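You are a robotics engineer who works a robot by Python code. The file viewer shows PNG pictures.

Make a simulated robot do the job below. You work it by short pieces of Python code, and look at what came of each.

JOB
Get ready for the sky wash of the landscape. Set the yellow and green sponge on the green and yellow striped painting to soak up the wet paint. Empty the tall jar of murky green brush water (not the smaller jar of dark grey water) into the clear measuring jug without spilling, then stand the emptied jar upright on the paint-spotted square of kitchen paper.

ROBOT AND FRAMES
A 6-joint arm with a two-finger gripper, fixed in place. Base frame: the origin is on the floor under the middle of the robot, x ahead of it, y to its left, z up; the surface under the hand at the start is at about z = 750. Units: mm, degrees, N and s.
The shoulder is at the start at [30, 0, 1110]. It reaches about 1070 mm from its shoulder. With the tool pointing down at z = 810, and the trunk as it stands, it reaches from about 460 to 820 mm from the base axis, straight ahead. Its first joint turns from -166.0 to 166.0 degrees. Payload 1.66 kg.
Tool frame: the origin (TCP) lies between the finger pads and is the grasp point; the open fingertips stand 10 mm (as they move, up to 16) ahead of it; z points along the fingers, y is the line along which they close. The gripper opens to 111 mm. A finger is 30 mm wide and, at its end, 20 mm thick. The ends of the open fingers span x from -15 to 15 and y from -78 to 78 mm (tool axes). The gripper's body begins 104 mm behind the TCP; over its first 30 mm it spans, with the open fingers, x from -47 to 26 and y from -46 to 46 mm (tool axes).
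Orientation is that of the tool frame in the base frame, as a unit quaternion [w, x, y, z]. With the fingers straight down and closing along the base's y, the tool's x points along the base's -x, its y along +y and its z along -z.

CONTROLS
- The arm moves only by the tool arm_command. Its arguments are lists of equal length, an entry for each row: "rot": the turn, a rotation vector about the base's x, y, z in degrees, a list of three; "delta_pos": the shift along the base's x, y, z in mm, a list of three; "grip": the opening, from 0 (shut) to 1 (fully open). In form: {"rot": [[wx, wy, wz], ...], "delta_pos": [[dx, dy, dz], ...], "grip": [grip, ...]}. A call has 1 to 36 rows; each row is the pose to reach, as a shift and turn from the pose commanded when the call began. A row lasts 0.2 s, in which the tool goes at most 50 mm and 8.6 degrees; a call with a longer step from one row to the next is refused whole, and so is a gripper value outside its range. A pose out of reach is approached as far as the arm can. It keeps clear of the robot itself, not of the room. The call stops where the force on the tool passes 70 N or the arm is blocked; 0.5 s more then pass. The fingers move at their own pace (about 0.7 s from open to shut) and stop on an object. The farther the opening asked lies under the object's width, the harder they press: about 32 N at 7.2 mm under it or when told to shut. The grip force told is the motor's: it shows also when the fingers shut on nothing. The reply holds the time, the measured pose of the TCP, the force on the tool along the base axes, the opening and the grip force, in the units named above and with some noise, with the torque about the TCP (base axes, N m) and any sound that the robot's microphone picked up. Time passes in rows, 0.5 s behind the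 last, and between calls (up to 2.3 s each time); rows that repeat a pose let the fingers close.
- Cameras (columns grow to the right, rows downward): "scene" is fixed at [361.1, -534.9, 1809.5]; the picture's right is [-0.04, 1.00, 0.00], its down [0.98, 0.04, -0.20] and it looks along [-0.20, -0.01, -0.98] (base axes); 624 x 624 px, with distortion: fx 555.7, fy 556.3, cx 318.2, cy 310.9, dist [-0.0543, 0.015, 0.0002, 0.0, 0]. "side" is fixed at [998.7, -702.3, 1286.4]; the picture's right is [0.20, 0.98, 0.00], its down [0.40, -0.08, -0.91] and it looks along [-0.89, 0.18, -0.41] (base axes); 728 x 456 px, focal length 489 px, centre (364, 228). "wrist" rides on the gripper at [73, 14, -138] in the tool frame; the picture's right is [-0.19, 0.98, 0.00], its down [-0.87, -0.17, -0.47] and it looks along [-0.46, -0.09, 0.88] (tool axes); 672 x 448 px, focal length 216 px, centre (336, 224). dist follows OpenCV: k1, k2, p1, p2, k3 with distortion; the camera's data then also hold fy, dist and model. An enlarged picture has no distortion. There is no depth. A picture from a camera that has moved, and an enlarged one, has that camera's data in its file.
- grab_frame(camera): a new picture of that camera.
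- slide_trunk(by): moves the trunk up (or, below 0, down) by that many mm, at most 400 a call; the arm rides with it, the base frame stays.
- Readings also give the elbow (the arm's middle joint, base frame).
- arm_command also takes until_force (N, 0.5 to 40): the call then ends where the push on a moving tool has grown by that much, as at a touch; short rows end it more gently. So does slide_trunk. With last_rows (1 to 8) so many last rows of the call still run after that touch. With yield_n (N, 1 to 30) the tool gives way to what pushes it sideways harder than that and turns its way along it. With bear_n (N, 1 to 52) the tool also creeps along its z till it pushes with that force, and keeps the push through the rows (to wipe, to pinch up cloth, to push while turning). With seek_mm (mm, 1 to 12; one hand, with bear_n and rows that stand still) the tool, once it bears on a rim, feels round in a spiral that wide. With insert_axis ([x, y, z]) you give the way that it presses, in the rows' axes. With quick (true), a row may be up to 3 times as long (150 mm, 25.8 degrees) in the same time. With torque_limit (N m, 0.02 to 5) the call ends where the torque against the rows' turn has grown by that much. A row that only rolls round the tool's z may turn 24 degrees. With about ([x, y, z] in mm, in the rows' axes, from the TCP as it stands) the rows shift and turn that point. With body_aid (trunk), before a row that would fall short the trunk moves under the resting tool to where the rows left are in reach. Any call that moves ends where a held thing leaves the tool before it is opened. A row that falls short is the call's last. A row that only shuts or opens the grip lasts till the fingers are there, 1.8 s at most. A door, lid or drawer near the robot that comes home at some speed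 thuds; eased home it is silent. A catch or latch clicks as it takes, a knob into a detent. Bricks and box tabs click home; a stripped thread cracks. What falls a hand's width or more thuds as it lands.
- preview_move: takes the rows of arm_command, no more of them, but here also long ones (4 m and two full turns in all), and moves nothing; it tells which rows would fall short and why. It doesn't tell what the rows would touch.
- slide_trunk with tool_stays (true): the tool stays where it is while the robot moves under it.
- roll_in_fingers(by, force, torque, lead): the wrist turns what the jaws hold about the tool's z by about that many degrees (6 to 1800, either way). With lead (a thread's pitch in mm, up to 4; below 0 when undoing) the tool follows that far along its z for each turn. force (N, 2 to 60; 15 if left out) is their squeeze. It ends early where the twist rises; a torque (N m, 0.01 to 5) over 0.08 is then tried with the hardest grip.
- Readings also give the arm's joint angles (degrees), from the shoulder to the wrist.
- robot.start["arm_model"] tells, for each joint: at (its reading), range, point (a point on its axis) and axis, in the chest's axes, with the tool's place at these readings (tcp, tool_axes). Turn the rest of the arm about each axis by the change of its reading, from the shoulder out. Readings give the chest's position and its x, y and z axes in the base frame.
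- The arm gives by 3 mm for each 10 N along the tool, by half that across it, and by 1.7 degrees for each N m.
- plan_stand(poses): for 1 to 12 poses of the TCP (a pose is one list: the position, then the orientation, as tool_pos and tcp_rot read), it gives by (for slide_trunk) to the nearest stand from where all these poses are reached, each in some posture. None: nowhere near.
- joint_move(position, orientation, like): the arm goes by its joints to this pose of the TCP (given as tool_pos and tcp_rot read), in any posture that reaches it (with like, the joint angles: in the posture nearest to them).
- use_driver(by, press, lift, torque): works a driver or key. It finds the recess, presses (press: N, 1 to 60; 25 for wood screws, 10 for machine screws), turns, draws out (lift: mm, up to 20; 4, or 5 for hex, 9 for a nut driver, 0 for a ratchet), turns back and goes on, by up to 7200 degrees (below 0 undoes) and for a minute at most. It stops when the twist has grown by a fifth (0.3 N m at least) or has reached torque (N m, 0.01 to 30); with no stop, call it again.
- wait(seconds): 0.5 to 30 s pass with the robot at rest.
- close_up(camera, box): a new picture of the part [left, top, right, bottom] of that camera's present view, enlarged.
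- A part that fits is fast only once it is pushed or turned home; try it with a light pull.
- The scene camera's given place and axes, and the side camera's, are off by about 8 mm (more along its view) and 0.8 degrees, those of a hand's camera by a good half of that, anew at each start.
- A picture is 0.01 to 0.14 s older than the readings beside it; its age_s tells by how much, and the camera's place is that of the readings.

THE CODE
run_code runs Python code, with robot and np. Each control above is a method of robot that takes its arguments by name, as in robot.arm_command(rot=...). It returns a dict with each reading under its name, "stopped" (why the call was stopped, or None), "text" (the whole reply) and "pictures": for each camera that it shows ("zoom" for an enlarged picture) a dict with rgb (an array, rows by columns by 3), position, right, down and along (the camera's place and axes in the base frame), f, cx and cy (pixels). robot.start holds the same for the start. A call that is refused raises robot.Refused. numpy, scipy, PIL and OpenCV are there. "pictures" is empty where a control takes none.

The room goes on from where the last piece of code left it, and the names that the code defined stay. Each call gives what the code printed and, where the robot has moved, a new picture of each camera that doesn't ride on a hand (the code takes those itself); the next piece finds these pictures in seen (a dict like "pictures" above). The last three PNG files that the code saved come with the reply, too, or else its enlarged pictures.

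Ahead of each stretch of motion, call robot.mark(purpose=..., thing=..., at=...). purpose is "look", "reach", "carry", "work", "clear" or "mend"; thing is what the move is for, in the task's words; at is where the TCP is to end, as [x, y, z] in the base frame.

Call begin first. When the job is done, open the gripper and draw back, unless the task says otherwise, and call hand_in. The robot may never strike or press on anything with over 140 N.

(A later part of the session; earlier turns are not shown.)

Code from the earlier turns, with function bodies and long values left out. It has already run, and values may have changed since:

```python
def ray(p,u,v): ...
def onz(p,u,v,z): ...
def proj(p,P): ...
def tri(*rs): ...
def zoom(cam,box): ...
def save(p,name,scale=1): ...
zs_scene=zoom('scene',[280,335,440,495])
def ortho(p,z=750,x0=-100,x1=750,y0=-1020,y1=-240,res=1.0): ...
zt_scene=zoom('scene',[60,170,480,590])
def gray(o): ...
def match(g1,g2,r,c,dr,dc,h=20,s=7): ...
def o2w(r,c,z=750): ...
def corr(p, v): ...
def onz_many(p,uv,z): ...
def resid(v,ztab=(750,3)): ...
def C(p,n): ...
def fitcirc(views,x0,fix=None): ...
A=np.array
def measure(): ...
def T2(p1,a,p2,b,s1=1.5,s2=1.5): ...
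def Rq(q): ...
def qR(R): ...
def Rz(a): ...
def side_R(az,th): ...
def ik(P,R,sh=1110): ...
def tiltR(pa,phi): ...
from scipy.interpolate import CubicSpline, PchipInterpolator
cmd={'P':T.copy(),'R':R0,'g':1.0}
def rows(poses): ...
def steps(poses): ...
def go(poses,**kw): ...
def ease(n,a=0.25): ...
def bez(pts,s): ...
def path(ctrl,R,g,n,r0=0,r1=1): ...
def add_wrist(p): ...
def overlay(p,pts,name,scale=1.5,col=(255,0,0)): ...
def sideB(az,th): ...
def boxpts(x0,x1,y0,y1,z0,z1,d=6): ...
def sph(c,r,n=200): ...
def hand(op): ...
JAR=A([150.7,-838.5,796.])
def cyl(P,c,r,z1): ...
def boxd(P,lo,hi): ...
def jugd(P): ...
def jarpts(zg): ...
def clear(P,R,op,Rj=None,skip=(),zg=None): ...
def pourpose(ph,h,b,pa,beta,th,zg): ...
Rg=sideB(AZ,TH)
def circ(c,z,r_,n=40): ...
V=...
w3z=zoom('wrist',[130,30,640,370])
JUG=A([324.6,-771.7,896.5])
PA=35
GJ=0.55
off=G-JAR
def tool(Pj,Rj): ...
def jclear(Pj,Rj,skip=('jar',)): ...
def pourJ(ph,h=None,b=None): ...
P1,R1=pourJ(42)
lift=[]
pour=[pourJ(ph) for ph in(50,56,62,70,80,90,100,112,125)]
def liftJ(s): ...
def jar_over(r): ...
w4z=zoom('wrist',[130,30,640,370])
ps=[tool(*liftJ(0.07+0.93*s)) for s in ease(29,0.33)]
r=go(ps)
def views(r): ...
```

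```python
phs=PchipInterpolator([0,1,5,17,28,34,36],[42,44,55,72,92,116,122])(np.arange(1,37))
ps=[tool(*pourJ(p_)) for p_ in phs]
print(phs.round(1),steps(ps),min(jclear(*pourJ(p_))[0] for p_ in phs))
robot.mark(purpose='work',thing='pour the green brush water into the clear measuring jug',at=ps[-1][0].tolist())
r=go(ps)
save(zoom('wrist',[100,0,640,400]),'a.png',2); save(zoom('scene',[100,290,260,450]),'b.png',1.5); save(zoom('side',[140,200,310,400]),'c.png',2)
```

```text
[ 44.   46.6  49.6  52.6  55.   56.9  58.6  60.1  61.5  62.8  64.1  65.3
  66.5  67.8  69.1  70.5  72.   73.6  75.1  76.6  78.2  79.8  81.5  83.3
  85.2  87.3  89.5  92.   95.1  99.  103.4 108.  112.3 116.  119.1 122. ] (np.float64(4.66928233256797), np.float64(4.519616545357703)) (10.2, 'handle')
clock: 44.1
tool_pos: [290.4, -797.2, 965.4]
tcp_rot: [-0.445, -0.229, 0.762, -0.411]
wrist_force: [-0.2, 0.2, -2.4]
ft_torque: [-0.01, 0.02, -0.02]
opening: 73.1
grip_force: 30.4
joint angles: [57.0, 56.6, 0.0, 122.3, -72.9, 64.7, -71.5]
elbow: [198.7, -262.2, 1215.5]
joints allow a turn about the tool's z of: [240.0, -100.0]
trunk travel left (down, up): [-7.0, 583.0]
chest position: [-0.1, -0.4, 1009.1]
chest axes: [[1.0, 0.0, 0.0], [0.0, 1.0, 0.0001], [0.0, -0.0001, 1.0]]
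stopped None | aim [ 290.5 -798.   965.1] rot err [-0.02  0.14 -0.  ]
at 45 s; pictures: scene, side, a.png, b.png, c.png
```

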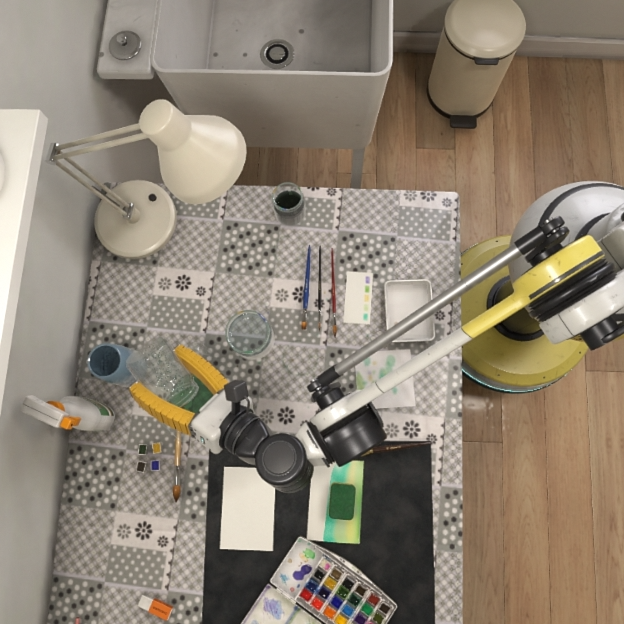

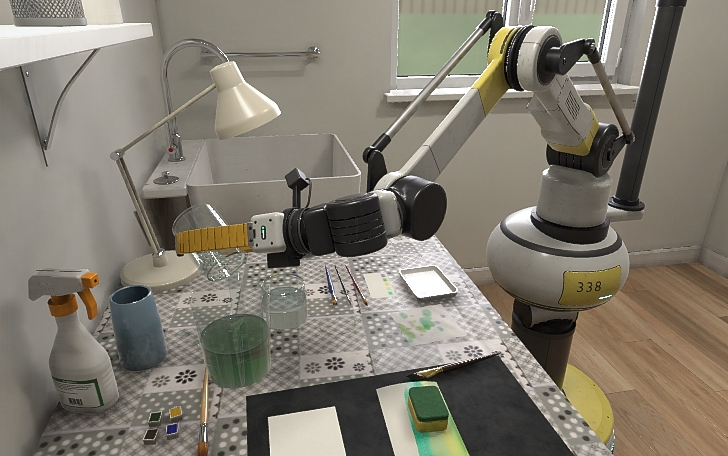

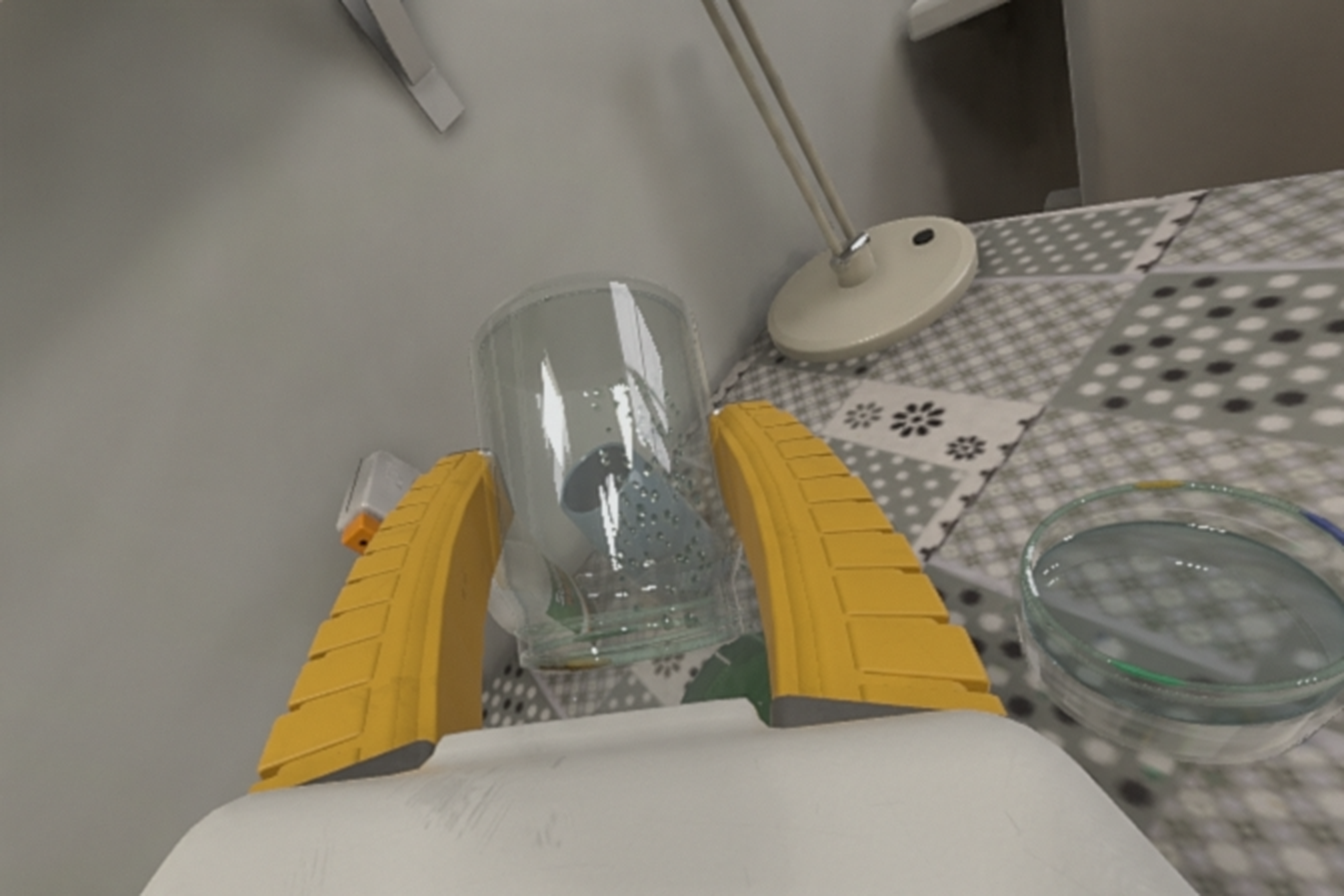

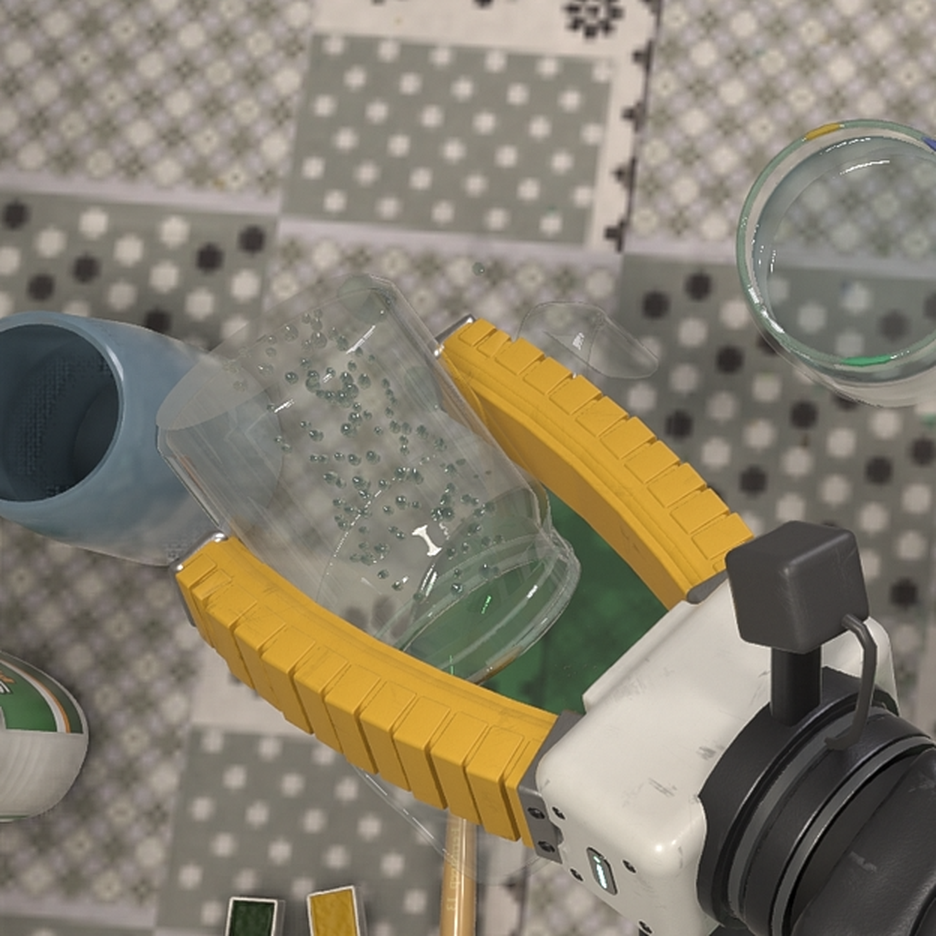

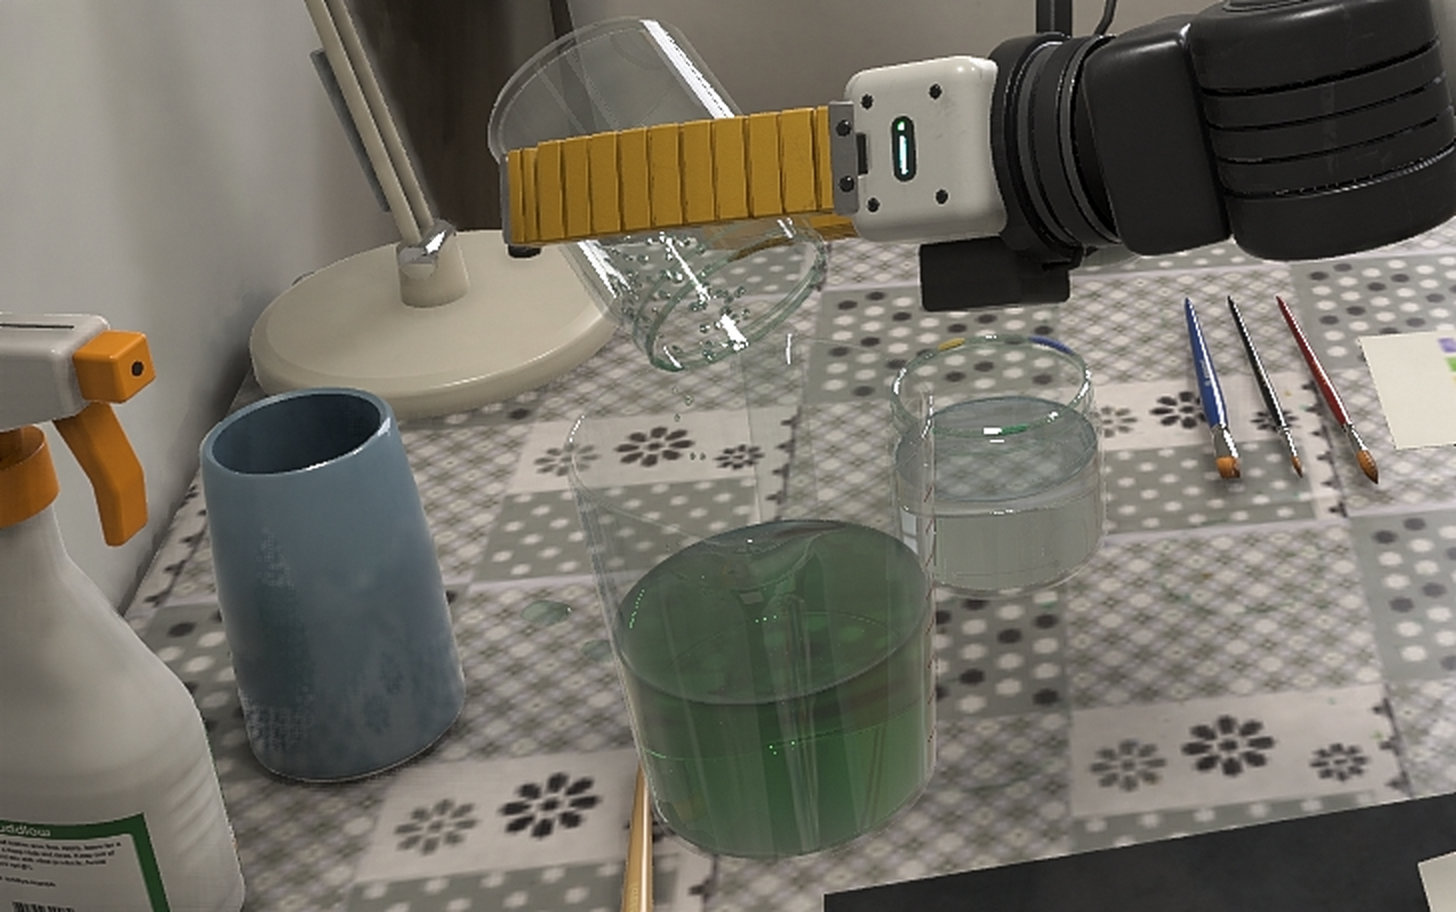

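```python
kp=onz_many(C(zs_scene,'scene'),A([(432,102),(757,83),(790,413),(457,433)])/1.5,V[18]+1); print(kp.round(1),kp.mean(0))
KP=A([*kp.mean(0)[:2],798.]); PSE=80
P2,R2=pourJ(122)
def backJ(s):
    Pj=bez([P2,P2+[-25,-14,0],P2+[-25,-10,25],A([262,-660,1010]),KP+[0,-10,140],KP+[0,0,12]],s)
    ph=float(PchipInterpolator([0,0.2,0.5,0.8,0.92,1],[122,83,42,6,0,0])(s)); psi=bez([69,69,45,60,PSE,PSE],s)
    return Pj,tiltR(PA,ph)*Rz(psi)
bk=[backJ(s) for s in ease(30,0.2)]
for j in bk:
    t=tool(*j); k=ik(t[0],t[1],1009); print(j[0].round(),round(np.degrees(np.arccos(j[1].apply([0,0,1])[2].clip(-1,1)))),jclear(*j),k[0].round(),k[1].round())
ps=[tool(*j) for j in bk]; print(steps(ps),jclear(KP,Rz(PSE)))
Pe,Re,_=tool(KP,Rz(PSE)); te=Re.apply([0,0,1])
print(robot.preview_move(**rows(ps+[(Pe-[0,0,4],Re,GJ),(Pe-60*te,Re,.9),(Pe-100*te+[0,0,50],Re,.9)]))['text'])
```

```text
[[ 215.6 -489.8  753.2]
 [ 204.8 -381.   753.2]
 [ 313.8 -369.2  753.2]
 [ 324.9 -478.3  753.2]] [ 264.78691636 -429.60435564  753.20403466]
[ 290. -796.  968.] 121 [(27.6, 'handle'), (29.7, 'jug'), (52.6, 'spout')] [ 57.  56. 122. -72.  64. -72.] [ 412. -591. 1035.]
[ 289. -796.  968.] 119 [(26.6, 'handle'), (28.9, 'jug'), (53.5, 'spout')] [ 58.  55. 121. -70.  64. -72.] [ 408. -594. 1043.]
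[ 287. -797.  968.] 115 [(25.3, 'handle'), (27.5, 'jug'), (54.9, 'spout')] [ 58.  54. 120. -66.  63. -72.] [ 401. -597. 1057.]
[ 285. -798.  969.] 110 [(23.9, 'handle'), (25.6, 'jug'), (57.0, 'spout')] [ 59.  52. 118. -60.  62. -73.] [ 391. -603. 1075.]
[ 282. -799.  970.] 104 [(22.8, 'handle'), (23.5, 'jug'), (60.1, 'spout')] [ 60.  51. 116. -54.  61. -73.] [ 375. -609. 1096.]
[ 279. -799.  971.] 96 [(21.7, 'jug'), (22.6, 'handle'), (64.7, 'spout')] [ 62.  49. 114. -45.  59. -75.] [ 355. -617. 1118.]
[ 276. -797.  973.] 89 [(21.3, 'jug'), (23.7, 'handle'), (70.5, 'spout')] [ 64.  47. 112. -37.  58. -76.] [ 333. -623. 1139.]
[ 273. -793.  975.] 82 [(22.7, 'jug'), (26.0, 'handle'), (76.8, 'spout')] [ 66.  45. 110. -29.  57. -77.] [ 311. -627. 1155.]
[ 271. -786.  978.] 75 [(25.5, 'jug'), (30.9, 'handle'), (83.7, 'spout')] [ 68.  43. 110. -22.  56. -79.] [ 290. -629. 1167.]
[ 270. -777.  980.] 69 [(29.2, 'jug'), (35.3, 'handle'), (90.6, 'spout')] [ 69.  41. 109. -15.  56. -80.] [ 271. -629. 1177.]
[ 268. -765.  981.] 63 [(32.9, 'handle'), (33.4, 'jug'), (95.4, 'spout')] [ 70.  39. 109.  -8.  56. -82.] [ 252. -626. 1185.]
[ 267. -750.  982.] 58 [(30.5, 'jug'), (31.7, 'handle'), (97.9, 'lamp')] [ 72.  38. 109.  -2.  58. -83.] [ 235. -622. 1190.]
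[ 266. -733.  982.] 53 [(29.2, 'jug'), (32.7, 'handle'), (92.0, 'lamp')] [ 73.  36. 110.   4.  59. -85.] [ 218. -616. 1194.]
[ 266. -713.  981.] 47 [(29.4, 'jug'), (38.9, 'handle'), (88.4, 'lamp')] [ 74.  34. 111.  10.  61. -86.] [ 201. -608. 1195.]
[ 265. -691.  979.] 42 [(32.4, 'jug'), (49.4, 'handle'), (88.0, 'lamp')] [ 76.  32. 112.  15.  64. -88.] [ 185. -600. 1194.]
[ 265. -667.  976.] 36 [(40.0, 'jug'), (63.4, 'handle'), (89.5, 'clear')] [ 77.  31. 114.  21.  67. -89.] [ 168. -591. 1189.]
[ 265. -642.  971.] 31 [(52.8, 'jug'), (81.2, 'handle'), (92.9, 'clear')] [ 78.  30. 116.  26.  71. -90.] [ 150. -583. 1181.]
[ 264. -615.  964.] 25 [(70.8, 'jug'), (96.2, 'clear'), (96.6, 'lamp')] [ 80.  29. 119.  31.  75. -92.] [ 133. -574. 1169.]
[ 264. -588.  955.] 20 [(84.8, 'jug'), (88.2, 'lamp'), (93.8, 'clear')] [ 81.  29. 122.  36.  79. -93.] [ 118. -564. 1152.]
[ 264. -560.  945.] 14 [(82.2, 'lamp'), (93.8, 'clear'), (101.7, 'jug')] [ 82.  29. 126.  40.  84. -93.] [ 105. -554. 1133.]
[ 264. -533.  932.] 10 [(82.4, 'lamp'), (102.1, 'clear'), (123.6, 'jug')] [ 83.  29. 131.  44.  87. -94.] [  94. -542. 1110.]
[ 264. -508.  917.] 7 [(89.1, 'lamp'), (110.2, 'dish'), (115.1, 'table')] [ 84.  30. 135.  47.  91. -95.] [  87. -530. 1087.]
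[ 264. -484.  900.] 4 [(87.9, 'dish'), (99.7, 'table'), (101.0, 'lamp')] [ 84.  32. 140.  50.  94. -95.] [  81. -518. 1062.]
[ 265. -463.  881.] 1 [(66.4, 'dish'), (82.0, 'table'), (115.8, 'lamp')] [ 85.  34. 145.  52.  96. -95.] [  77. -507. 1035.]
[ 265. -448.  861.] 0 [(47.9, 'dish'), (63.1, 'table'), (132.5, 'lamp')] [ 85.  37. 149.  53.  98. -96.] [  76. -497. 1012.]
[ 265. -438.  844.] 0 [(35.0, 'dish'), (45.8, 'table'), (145.7, 'lamp')] [ 85.  39. 153.  53.  98. -96.] [  76. -490.  994.]
[ 265. -433.  829.] 0 [(28.6, 'dish'), (31.4, 'table'), (148.0, 'clear')] [ 85.  41. 155.  53.  98. -96.] [  77. -486.  980.]
[ 265. -431.  819.] 0 [(20.8, 'table'), (27.8, 'dish'), (144.1, 'dark')] [ 84.  42. 157.  53.  98. -96.] [  77. -484.  969.]
[ 265. -430.  812.] 0 [(14.2, 'table'), (27.8, 'dish'), (140.7, 'dark')] [ 84.  43. 158.  53.  98. -96.] [  77. -484.  963.]
[ 265. -430.  810.] 0 [(12.0, 'table'), (27.8, 'dish'), (139.6, 'dark')] [ 84.  43. 158.  53.  98. -96.] [  77. -483.  960.]
(np.float64(29.868395940399605), np.float64(7.765051887028974)) [(0.0, 'table'), (27.8, 'dish'), (132.3, 'dark')]
every row is in reach
at 45 s; pictures: scene, side
```

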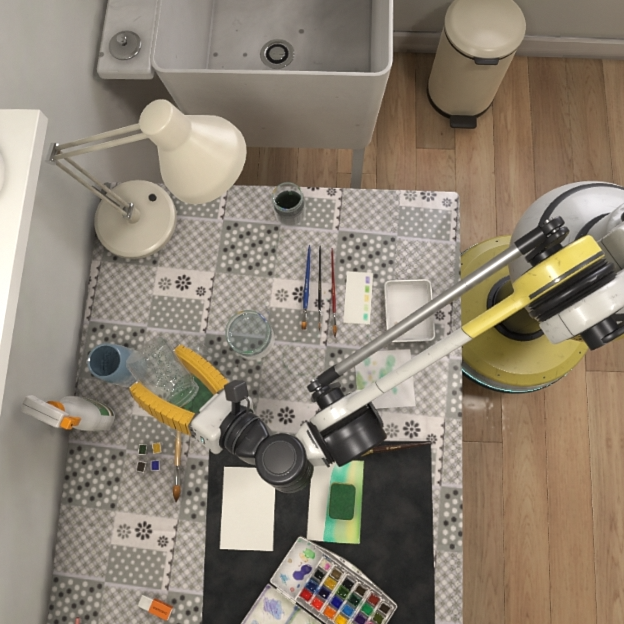

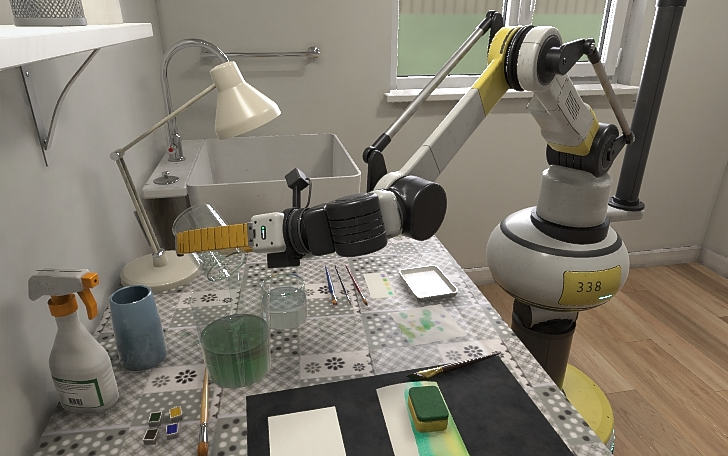

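```python
robot.mark(purpose='carry',thing='emptied jar to the paint-spotted kitchen paper',at=Pe.tolist())
r=go(ps)
w5z=zoom('wrist',[130,30,640,370])
save(np.hstack([w3z['rgb'][80:400,130:430],w5z['rgb'][80:400,130:430]]),'a.png',2)
overlay(C(zoom('scene',[310,290,470,450]),'scene'),jar_over(r),'b.png',1.5); overlay(C(zoom('side',[340,220,510,360]),'side'),jar_over(r),'c.png',1.5)
```

```text
clock: 51.1
tool_pos: [268.9, -428.6, 809.6]
tcp_rot: [0.444, -0.123, 0.885, 0.062]
wrist_force: [0.5, -0.4, -1.9]
ft_torque: [0.05, -0.02, -0.04]
opening: 73.1
grip_force: 30.6
joint angles: [84.5, 43.6, 0.0, 158.5, 52.8, 98.4, -96.3]
elbow: [53.1, -256.3, 1278.5]
joints allow a turn about the tool's z of: [260.0, -70.0]
trunk travel left (down, up): [-7.0, 583.0]
chest position: [-0.1, -0.4, 1009.1]
chest axes: [[1.0, 0.0, -0.0001], [0.0, 1.0, 0.0001], [0.0001, -0.0001, 1.0]]
stopped None | aim [ 268.6 -428.5  810. ] rot err [ 0.11 -0.27 -0.16]
at 52 s; pictures: scene, side, a.png, b.png, c.png
```

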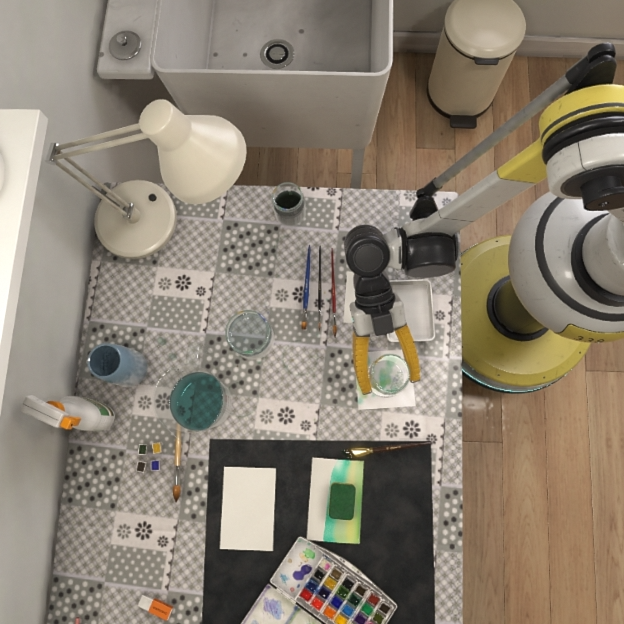

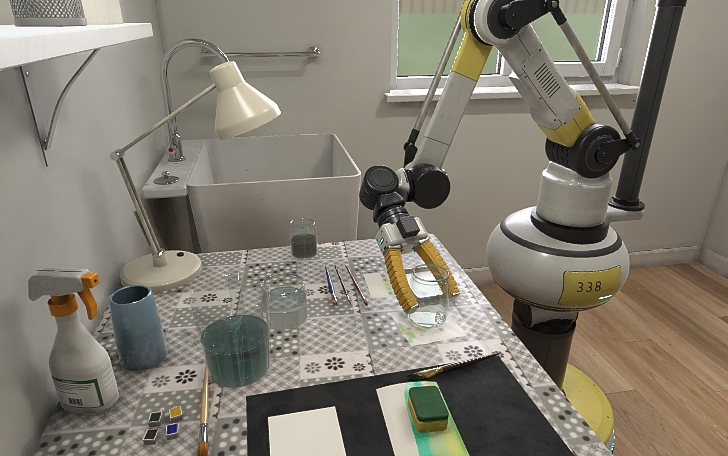

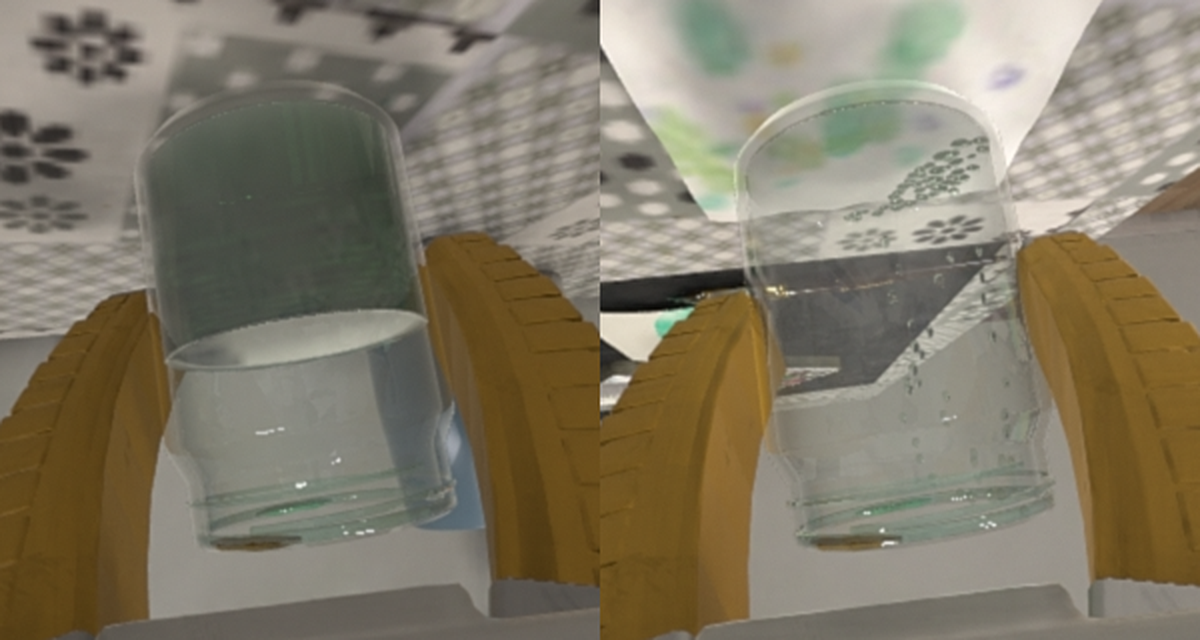

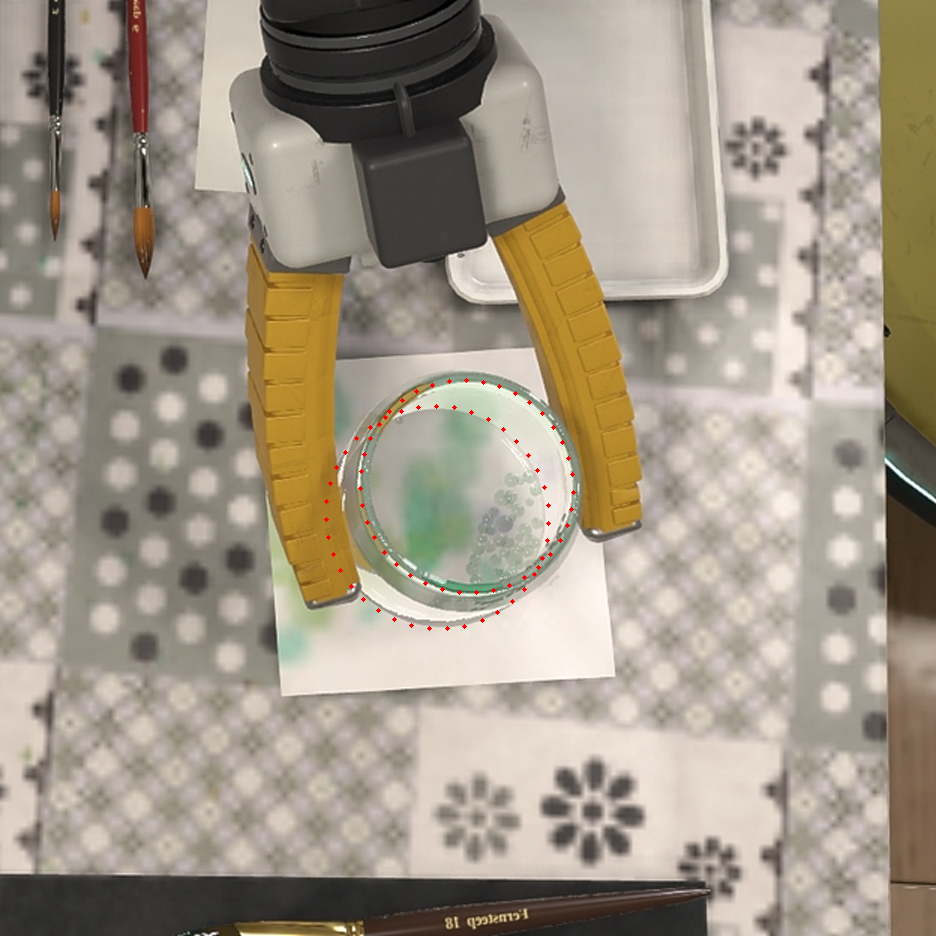

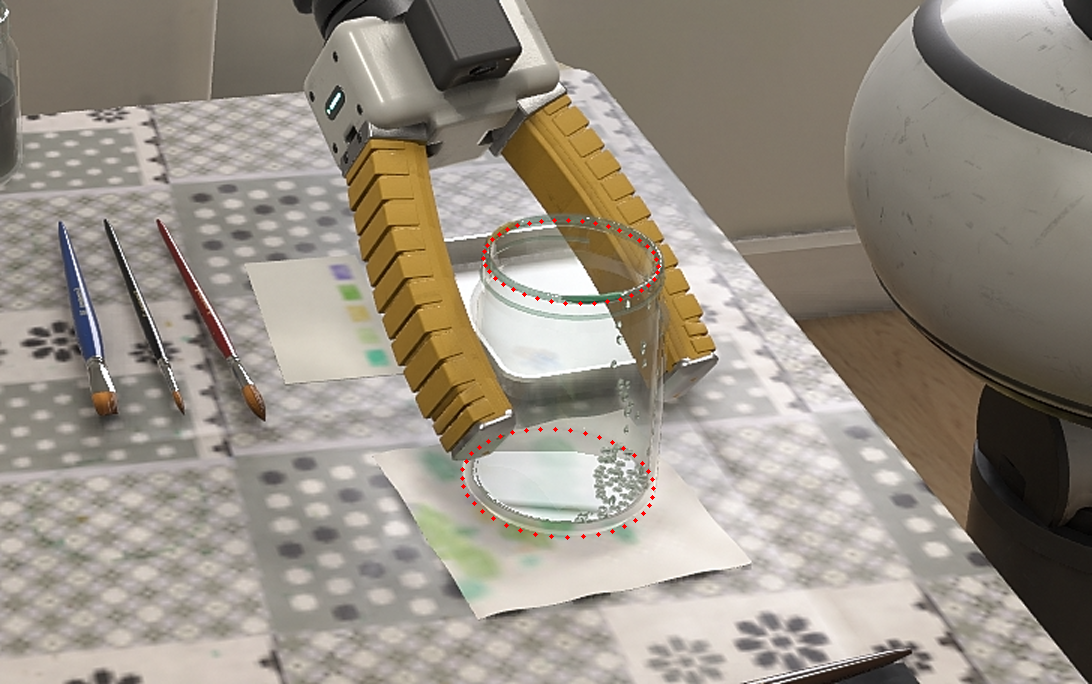

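```python
za=zoom('side',[400,275,460,335]); save(za,'a.png',2)
zb=zoom('wrist',[290,100,410,200]); save(zb,'b.png',2)
zc=zoom('scene',[130,320,250,440]); save(zc,'c.png',2)
```

```text
at 52 s; pictures: a.png, b.png, c.png
```

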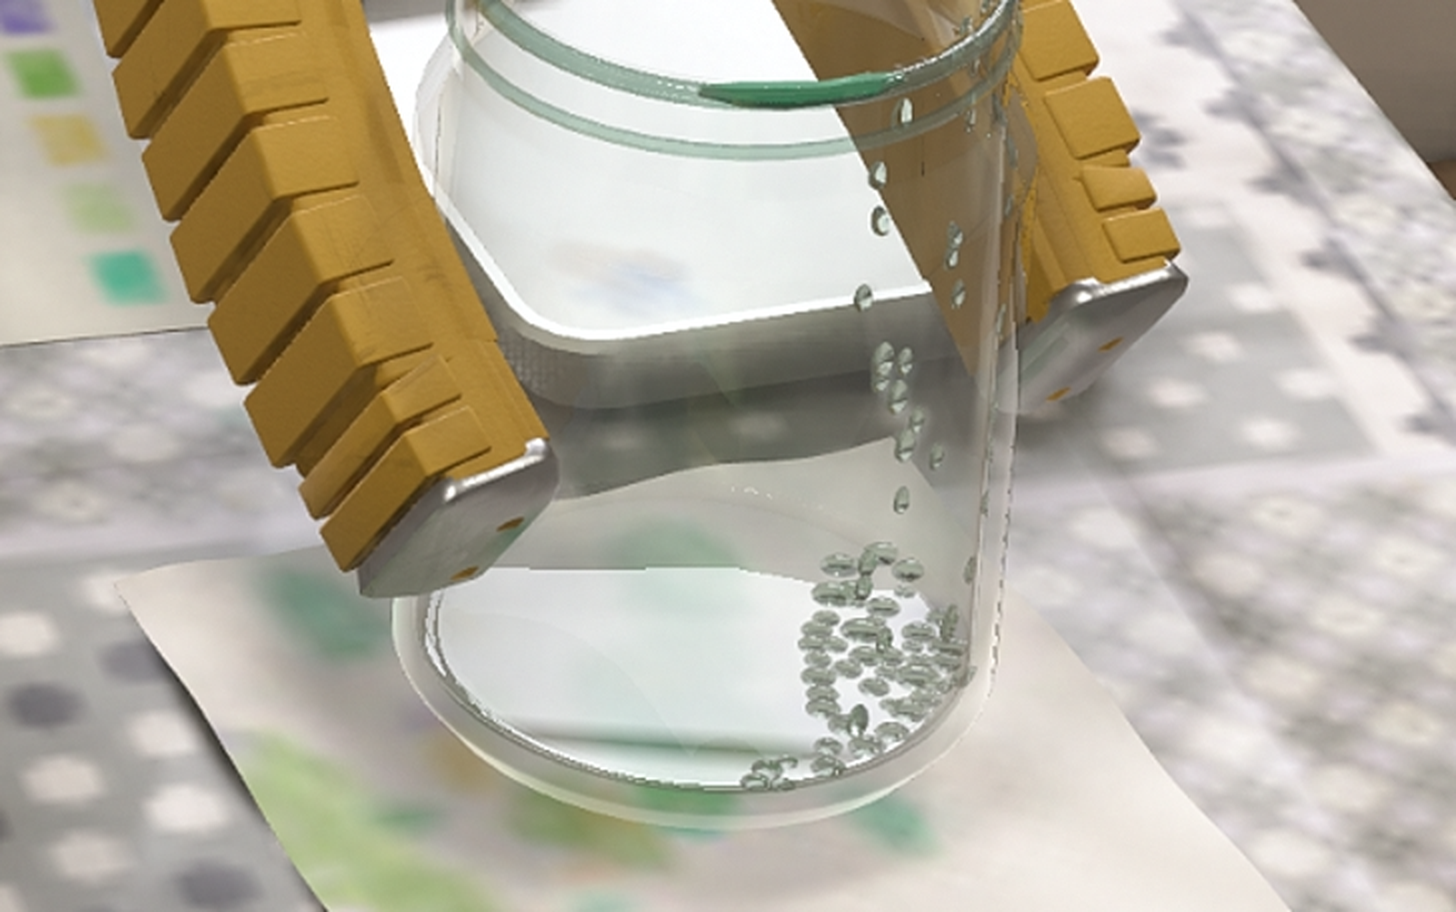

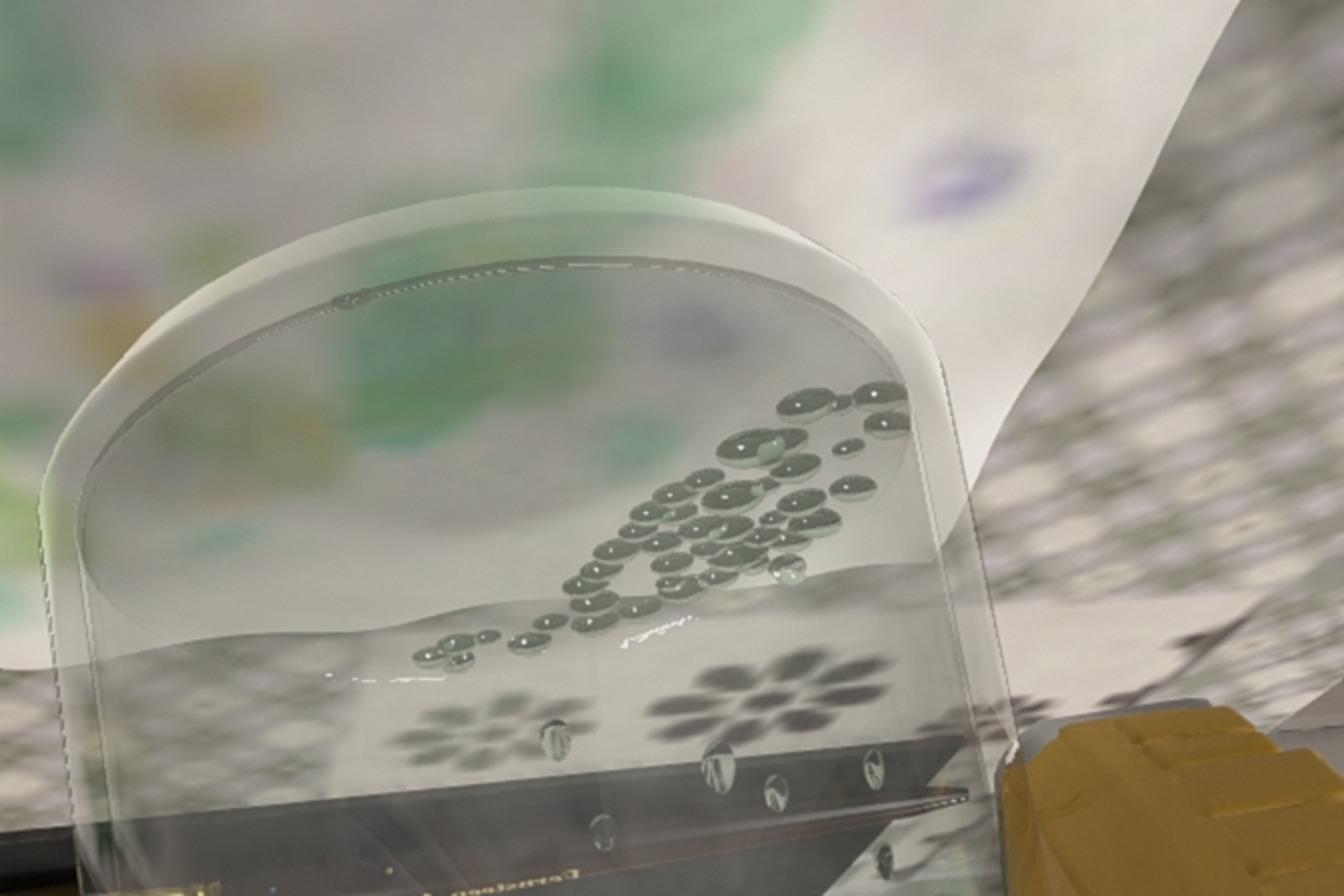

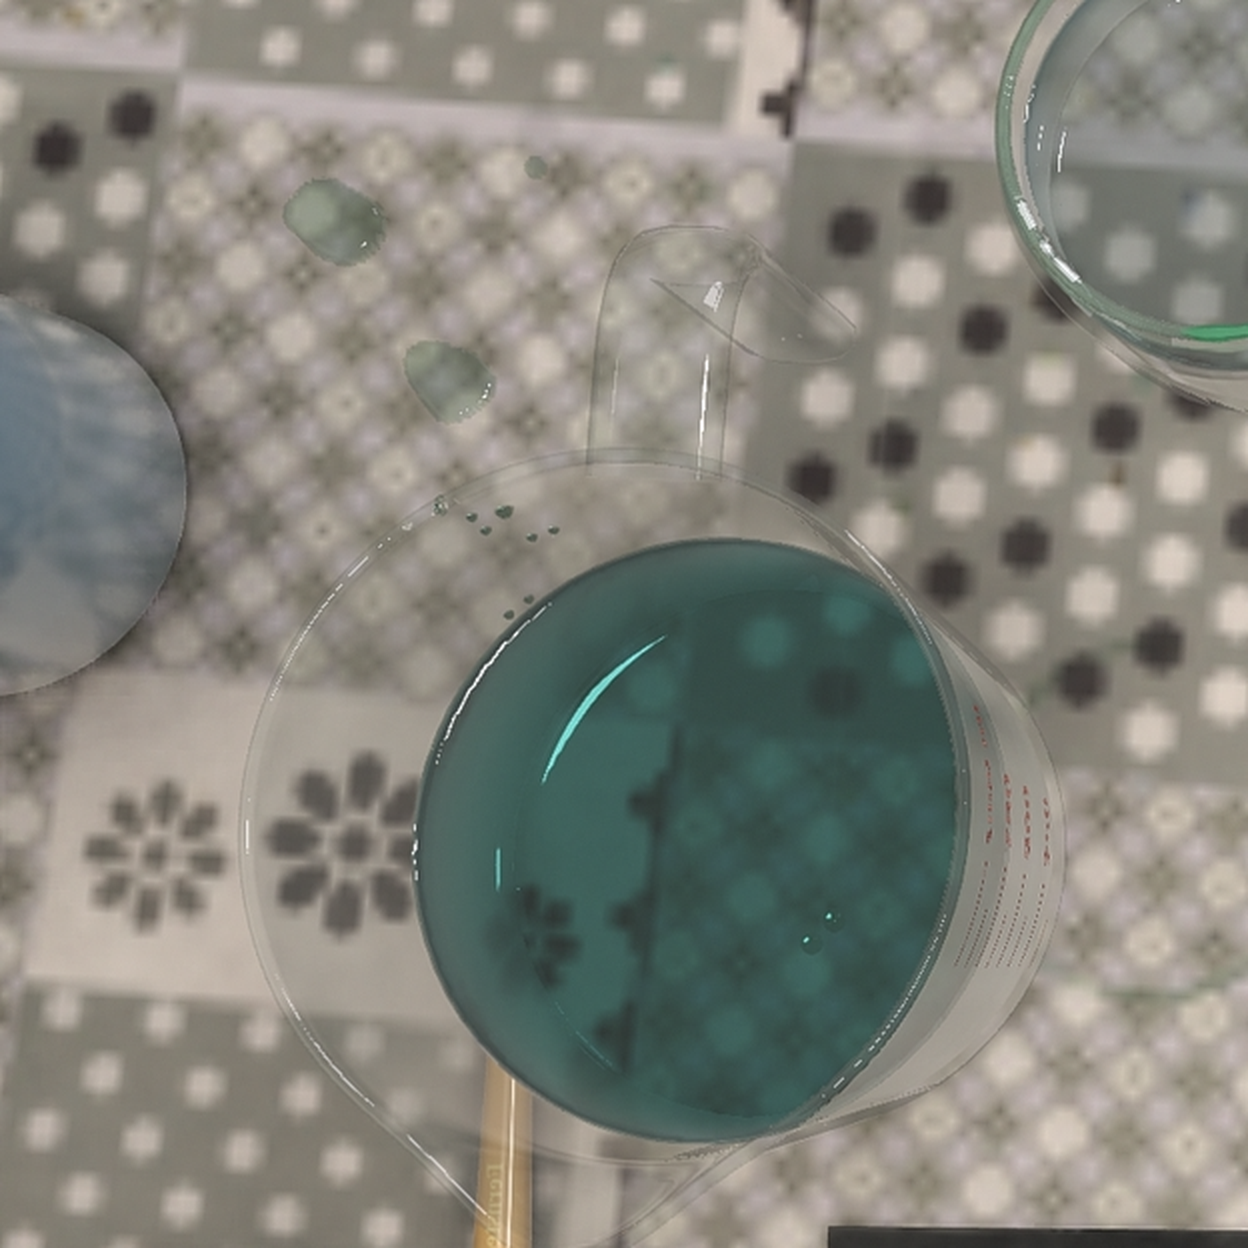

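```python
ps=[(A([Pe[0],Pe[1],z]),Re,GJ) for z in(806,802.5,800.5,799,797.8,796.8)]
r=go(ps,until_force=3)
```

```text
clock: 53.3
tool_pos: [268.6, -428.0, 799.1]
tcp_rot: [0.443, -0.123, 0.886, 0.063]
wrist_force: [-0.5, -0.1, 1.0]
ft_torque: [0.04, 0.05, 0.02]
opening: 73.4
grip_force: 30.2
joint angles: [84.5, 45.2, 0.0, 159.7, 52.7, 98.3, -96.2]
elbow: [55.2, -263.6, 1273.6]
joints allow a turn about the tool's z of: [260.0, -70.0]
trunk travel left (down, up): [-7.0, 583.0]
chest position: [-0.1, -0.3, 1009.1]
chest axes: [[1.0, 0.0, 0.0], [0.0, 1.0, 0.0], [0.0, 0.0, 1.0]]
stopped in row 6: the force on the tool changed by as much as was asked; the commanded pose now lies on the row's line, as far along as the tool got
stopped stopped in row 6: the force on the tool changed by as much as was asked; the commanded pose now lies on the row's line, as far along as the tool got | aim [ 268.6 -428.5  796.8] rot err [ 0.19 -0.1  -0.12]
at 53 s; pictures: scene, side
```

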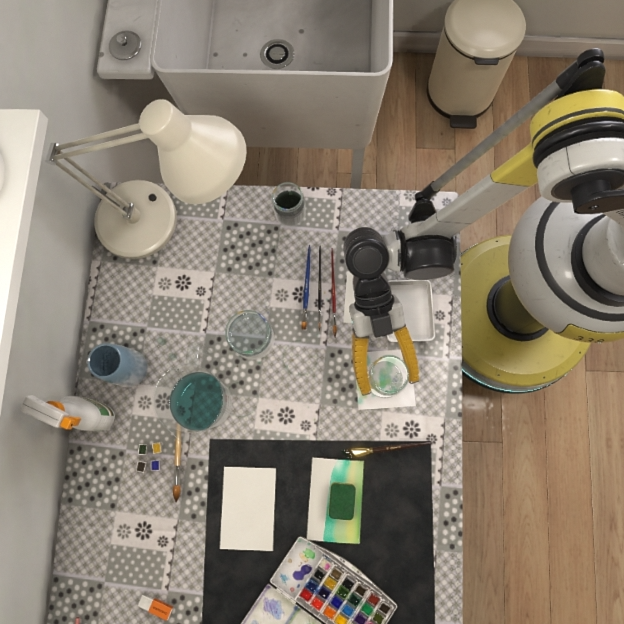

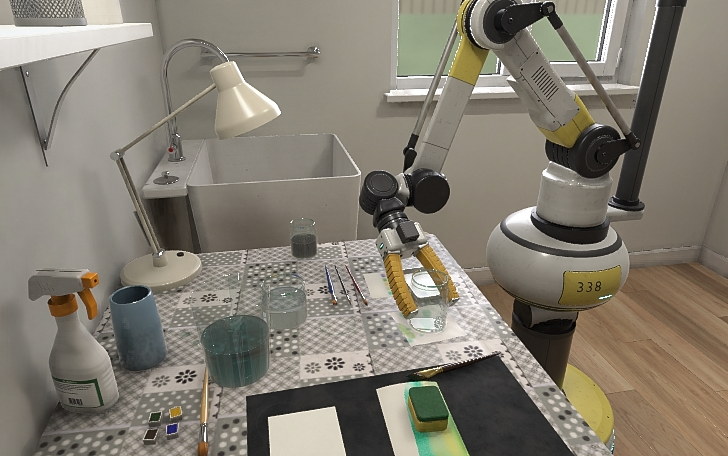

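```python
P0=cmd['P'].copy(); Rn=cmd['R']; END=P0-85*te+[0,0,80]
robot.mark(purpose='clear',thing='emptied jar',at=END.tolist())
cmd['g']=1.0
ps=[(P0,Rn,0.75),(P0,Rn,1.0)]+path([P0-55*te,P0-85*te+[0,0,15],END],Rn,1.0,10)
cl=[clear(P,R,111,skip=('jar',))[0] for P,R,g in ps]; print(min(cl),steps(ps))
pv=robot.preview_move(**rows(ps))['text']; print(pv)
assert min(cl)[0]>15 and 'every row' in pv
r=go(ps)
save(zoom('side',[340,240,510,456]),'a.png',2); zf=zoom('scene',[60,170,480,590])
save(np.hstack([zt_scene['rgb'],zf['rgb']]),'b.png',1.3); save(zoom('scene',[290,330,450,560]),'c.png',1.5)
```

```text
(26.8, 'table') (np.float64(21.161114451613674), np.float64(0.0))
every row is in reach
clock: 57.0
tool_pos: [202.6, -445.8, 931.5]
tcp_rot: [0.443, -0.123, 0.886, 0.062]
wrist_force: [0.1, 0.4, 0.6]
ft_torque: [-0.01, 0.03, -0.02]
opening: 110.8
grip_force: 0.0
joint angles: [92.1, 27.7, 0.0, 138.8, 51.7, 104.4, -101.0]
elbow: [23.3, -174.8, 1340.5]
joints allow a turn about the tool's z of: [270.0, -70.0]
trunk travel left (down, up): [-7.0, 583.0]
chest position: [-0.1, -0.2, 1009.1]
chest axes: [[1.0, 0.0, 0.0], [0.0, 1.0, -0.0001], [0.0, 0.0001, 1.0]]
stopped None | aim [ 203.3 -446.7  930.3] rot err [-0.1  -0.01 -0.05]
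at 57 s; pictures: scene, side, a.png, b.png, c.png
```

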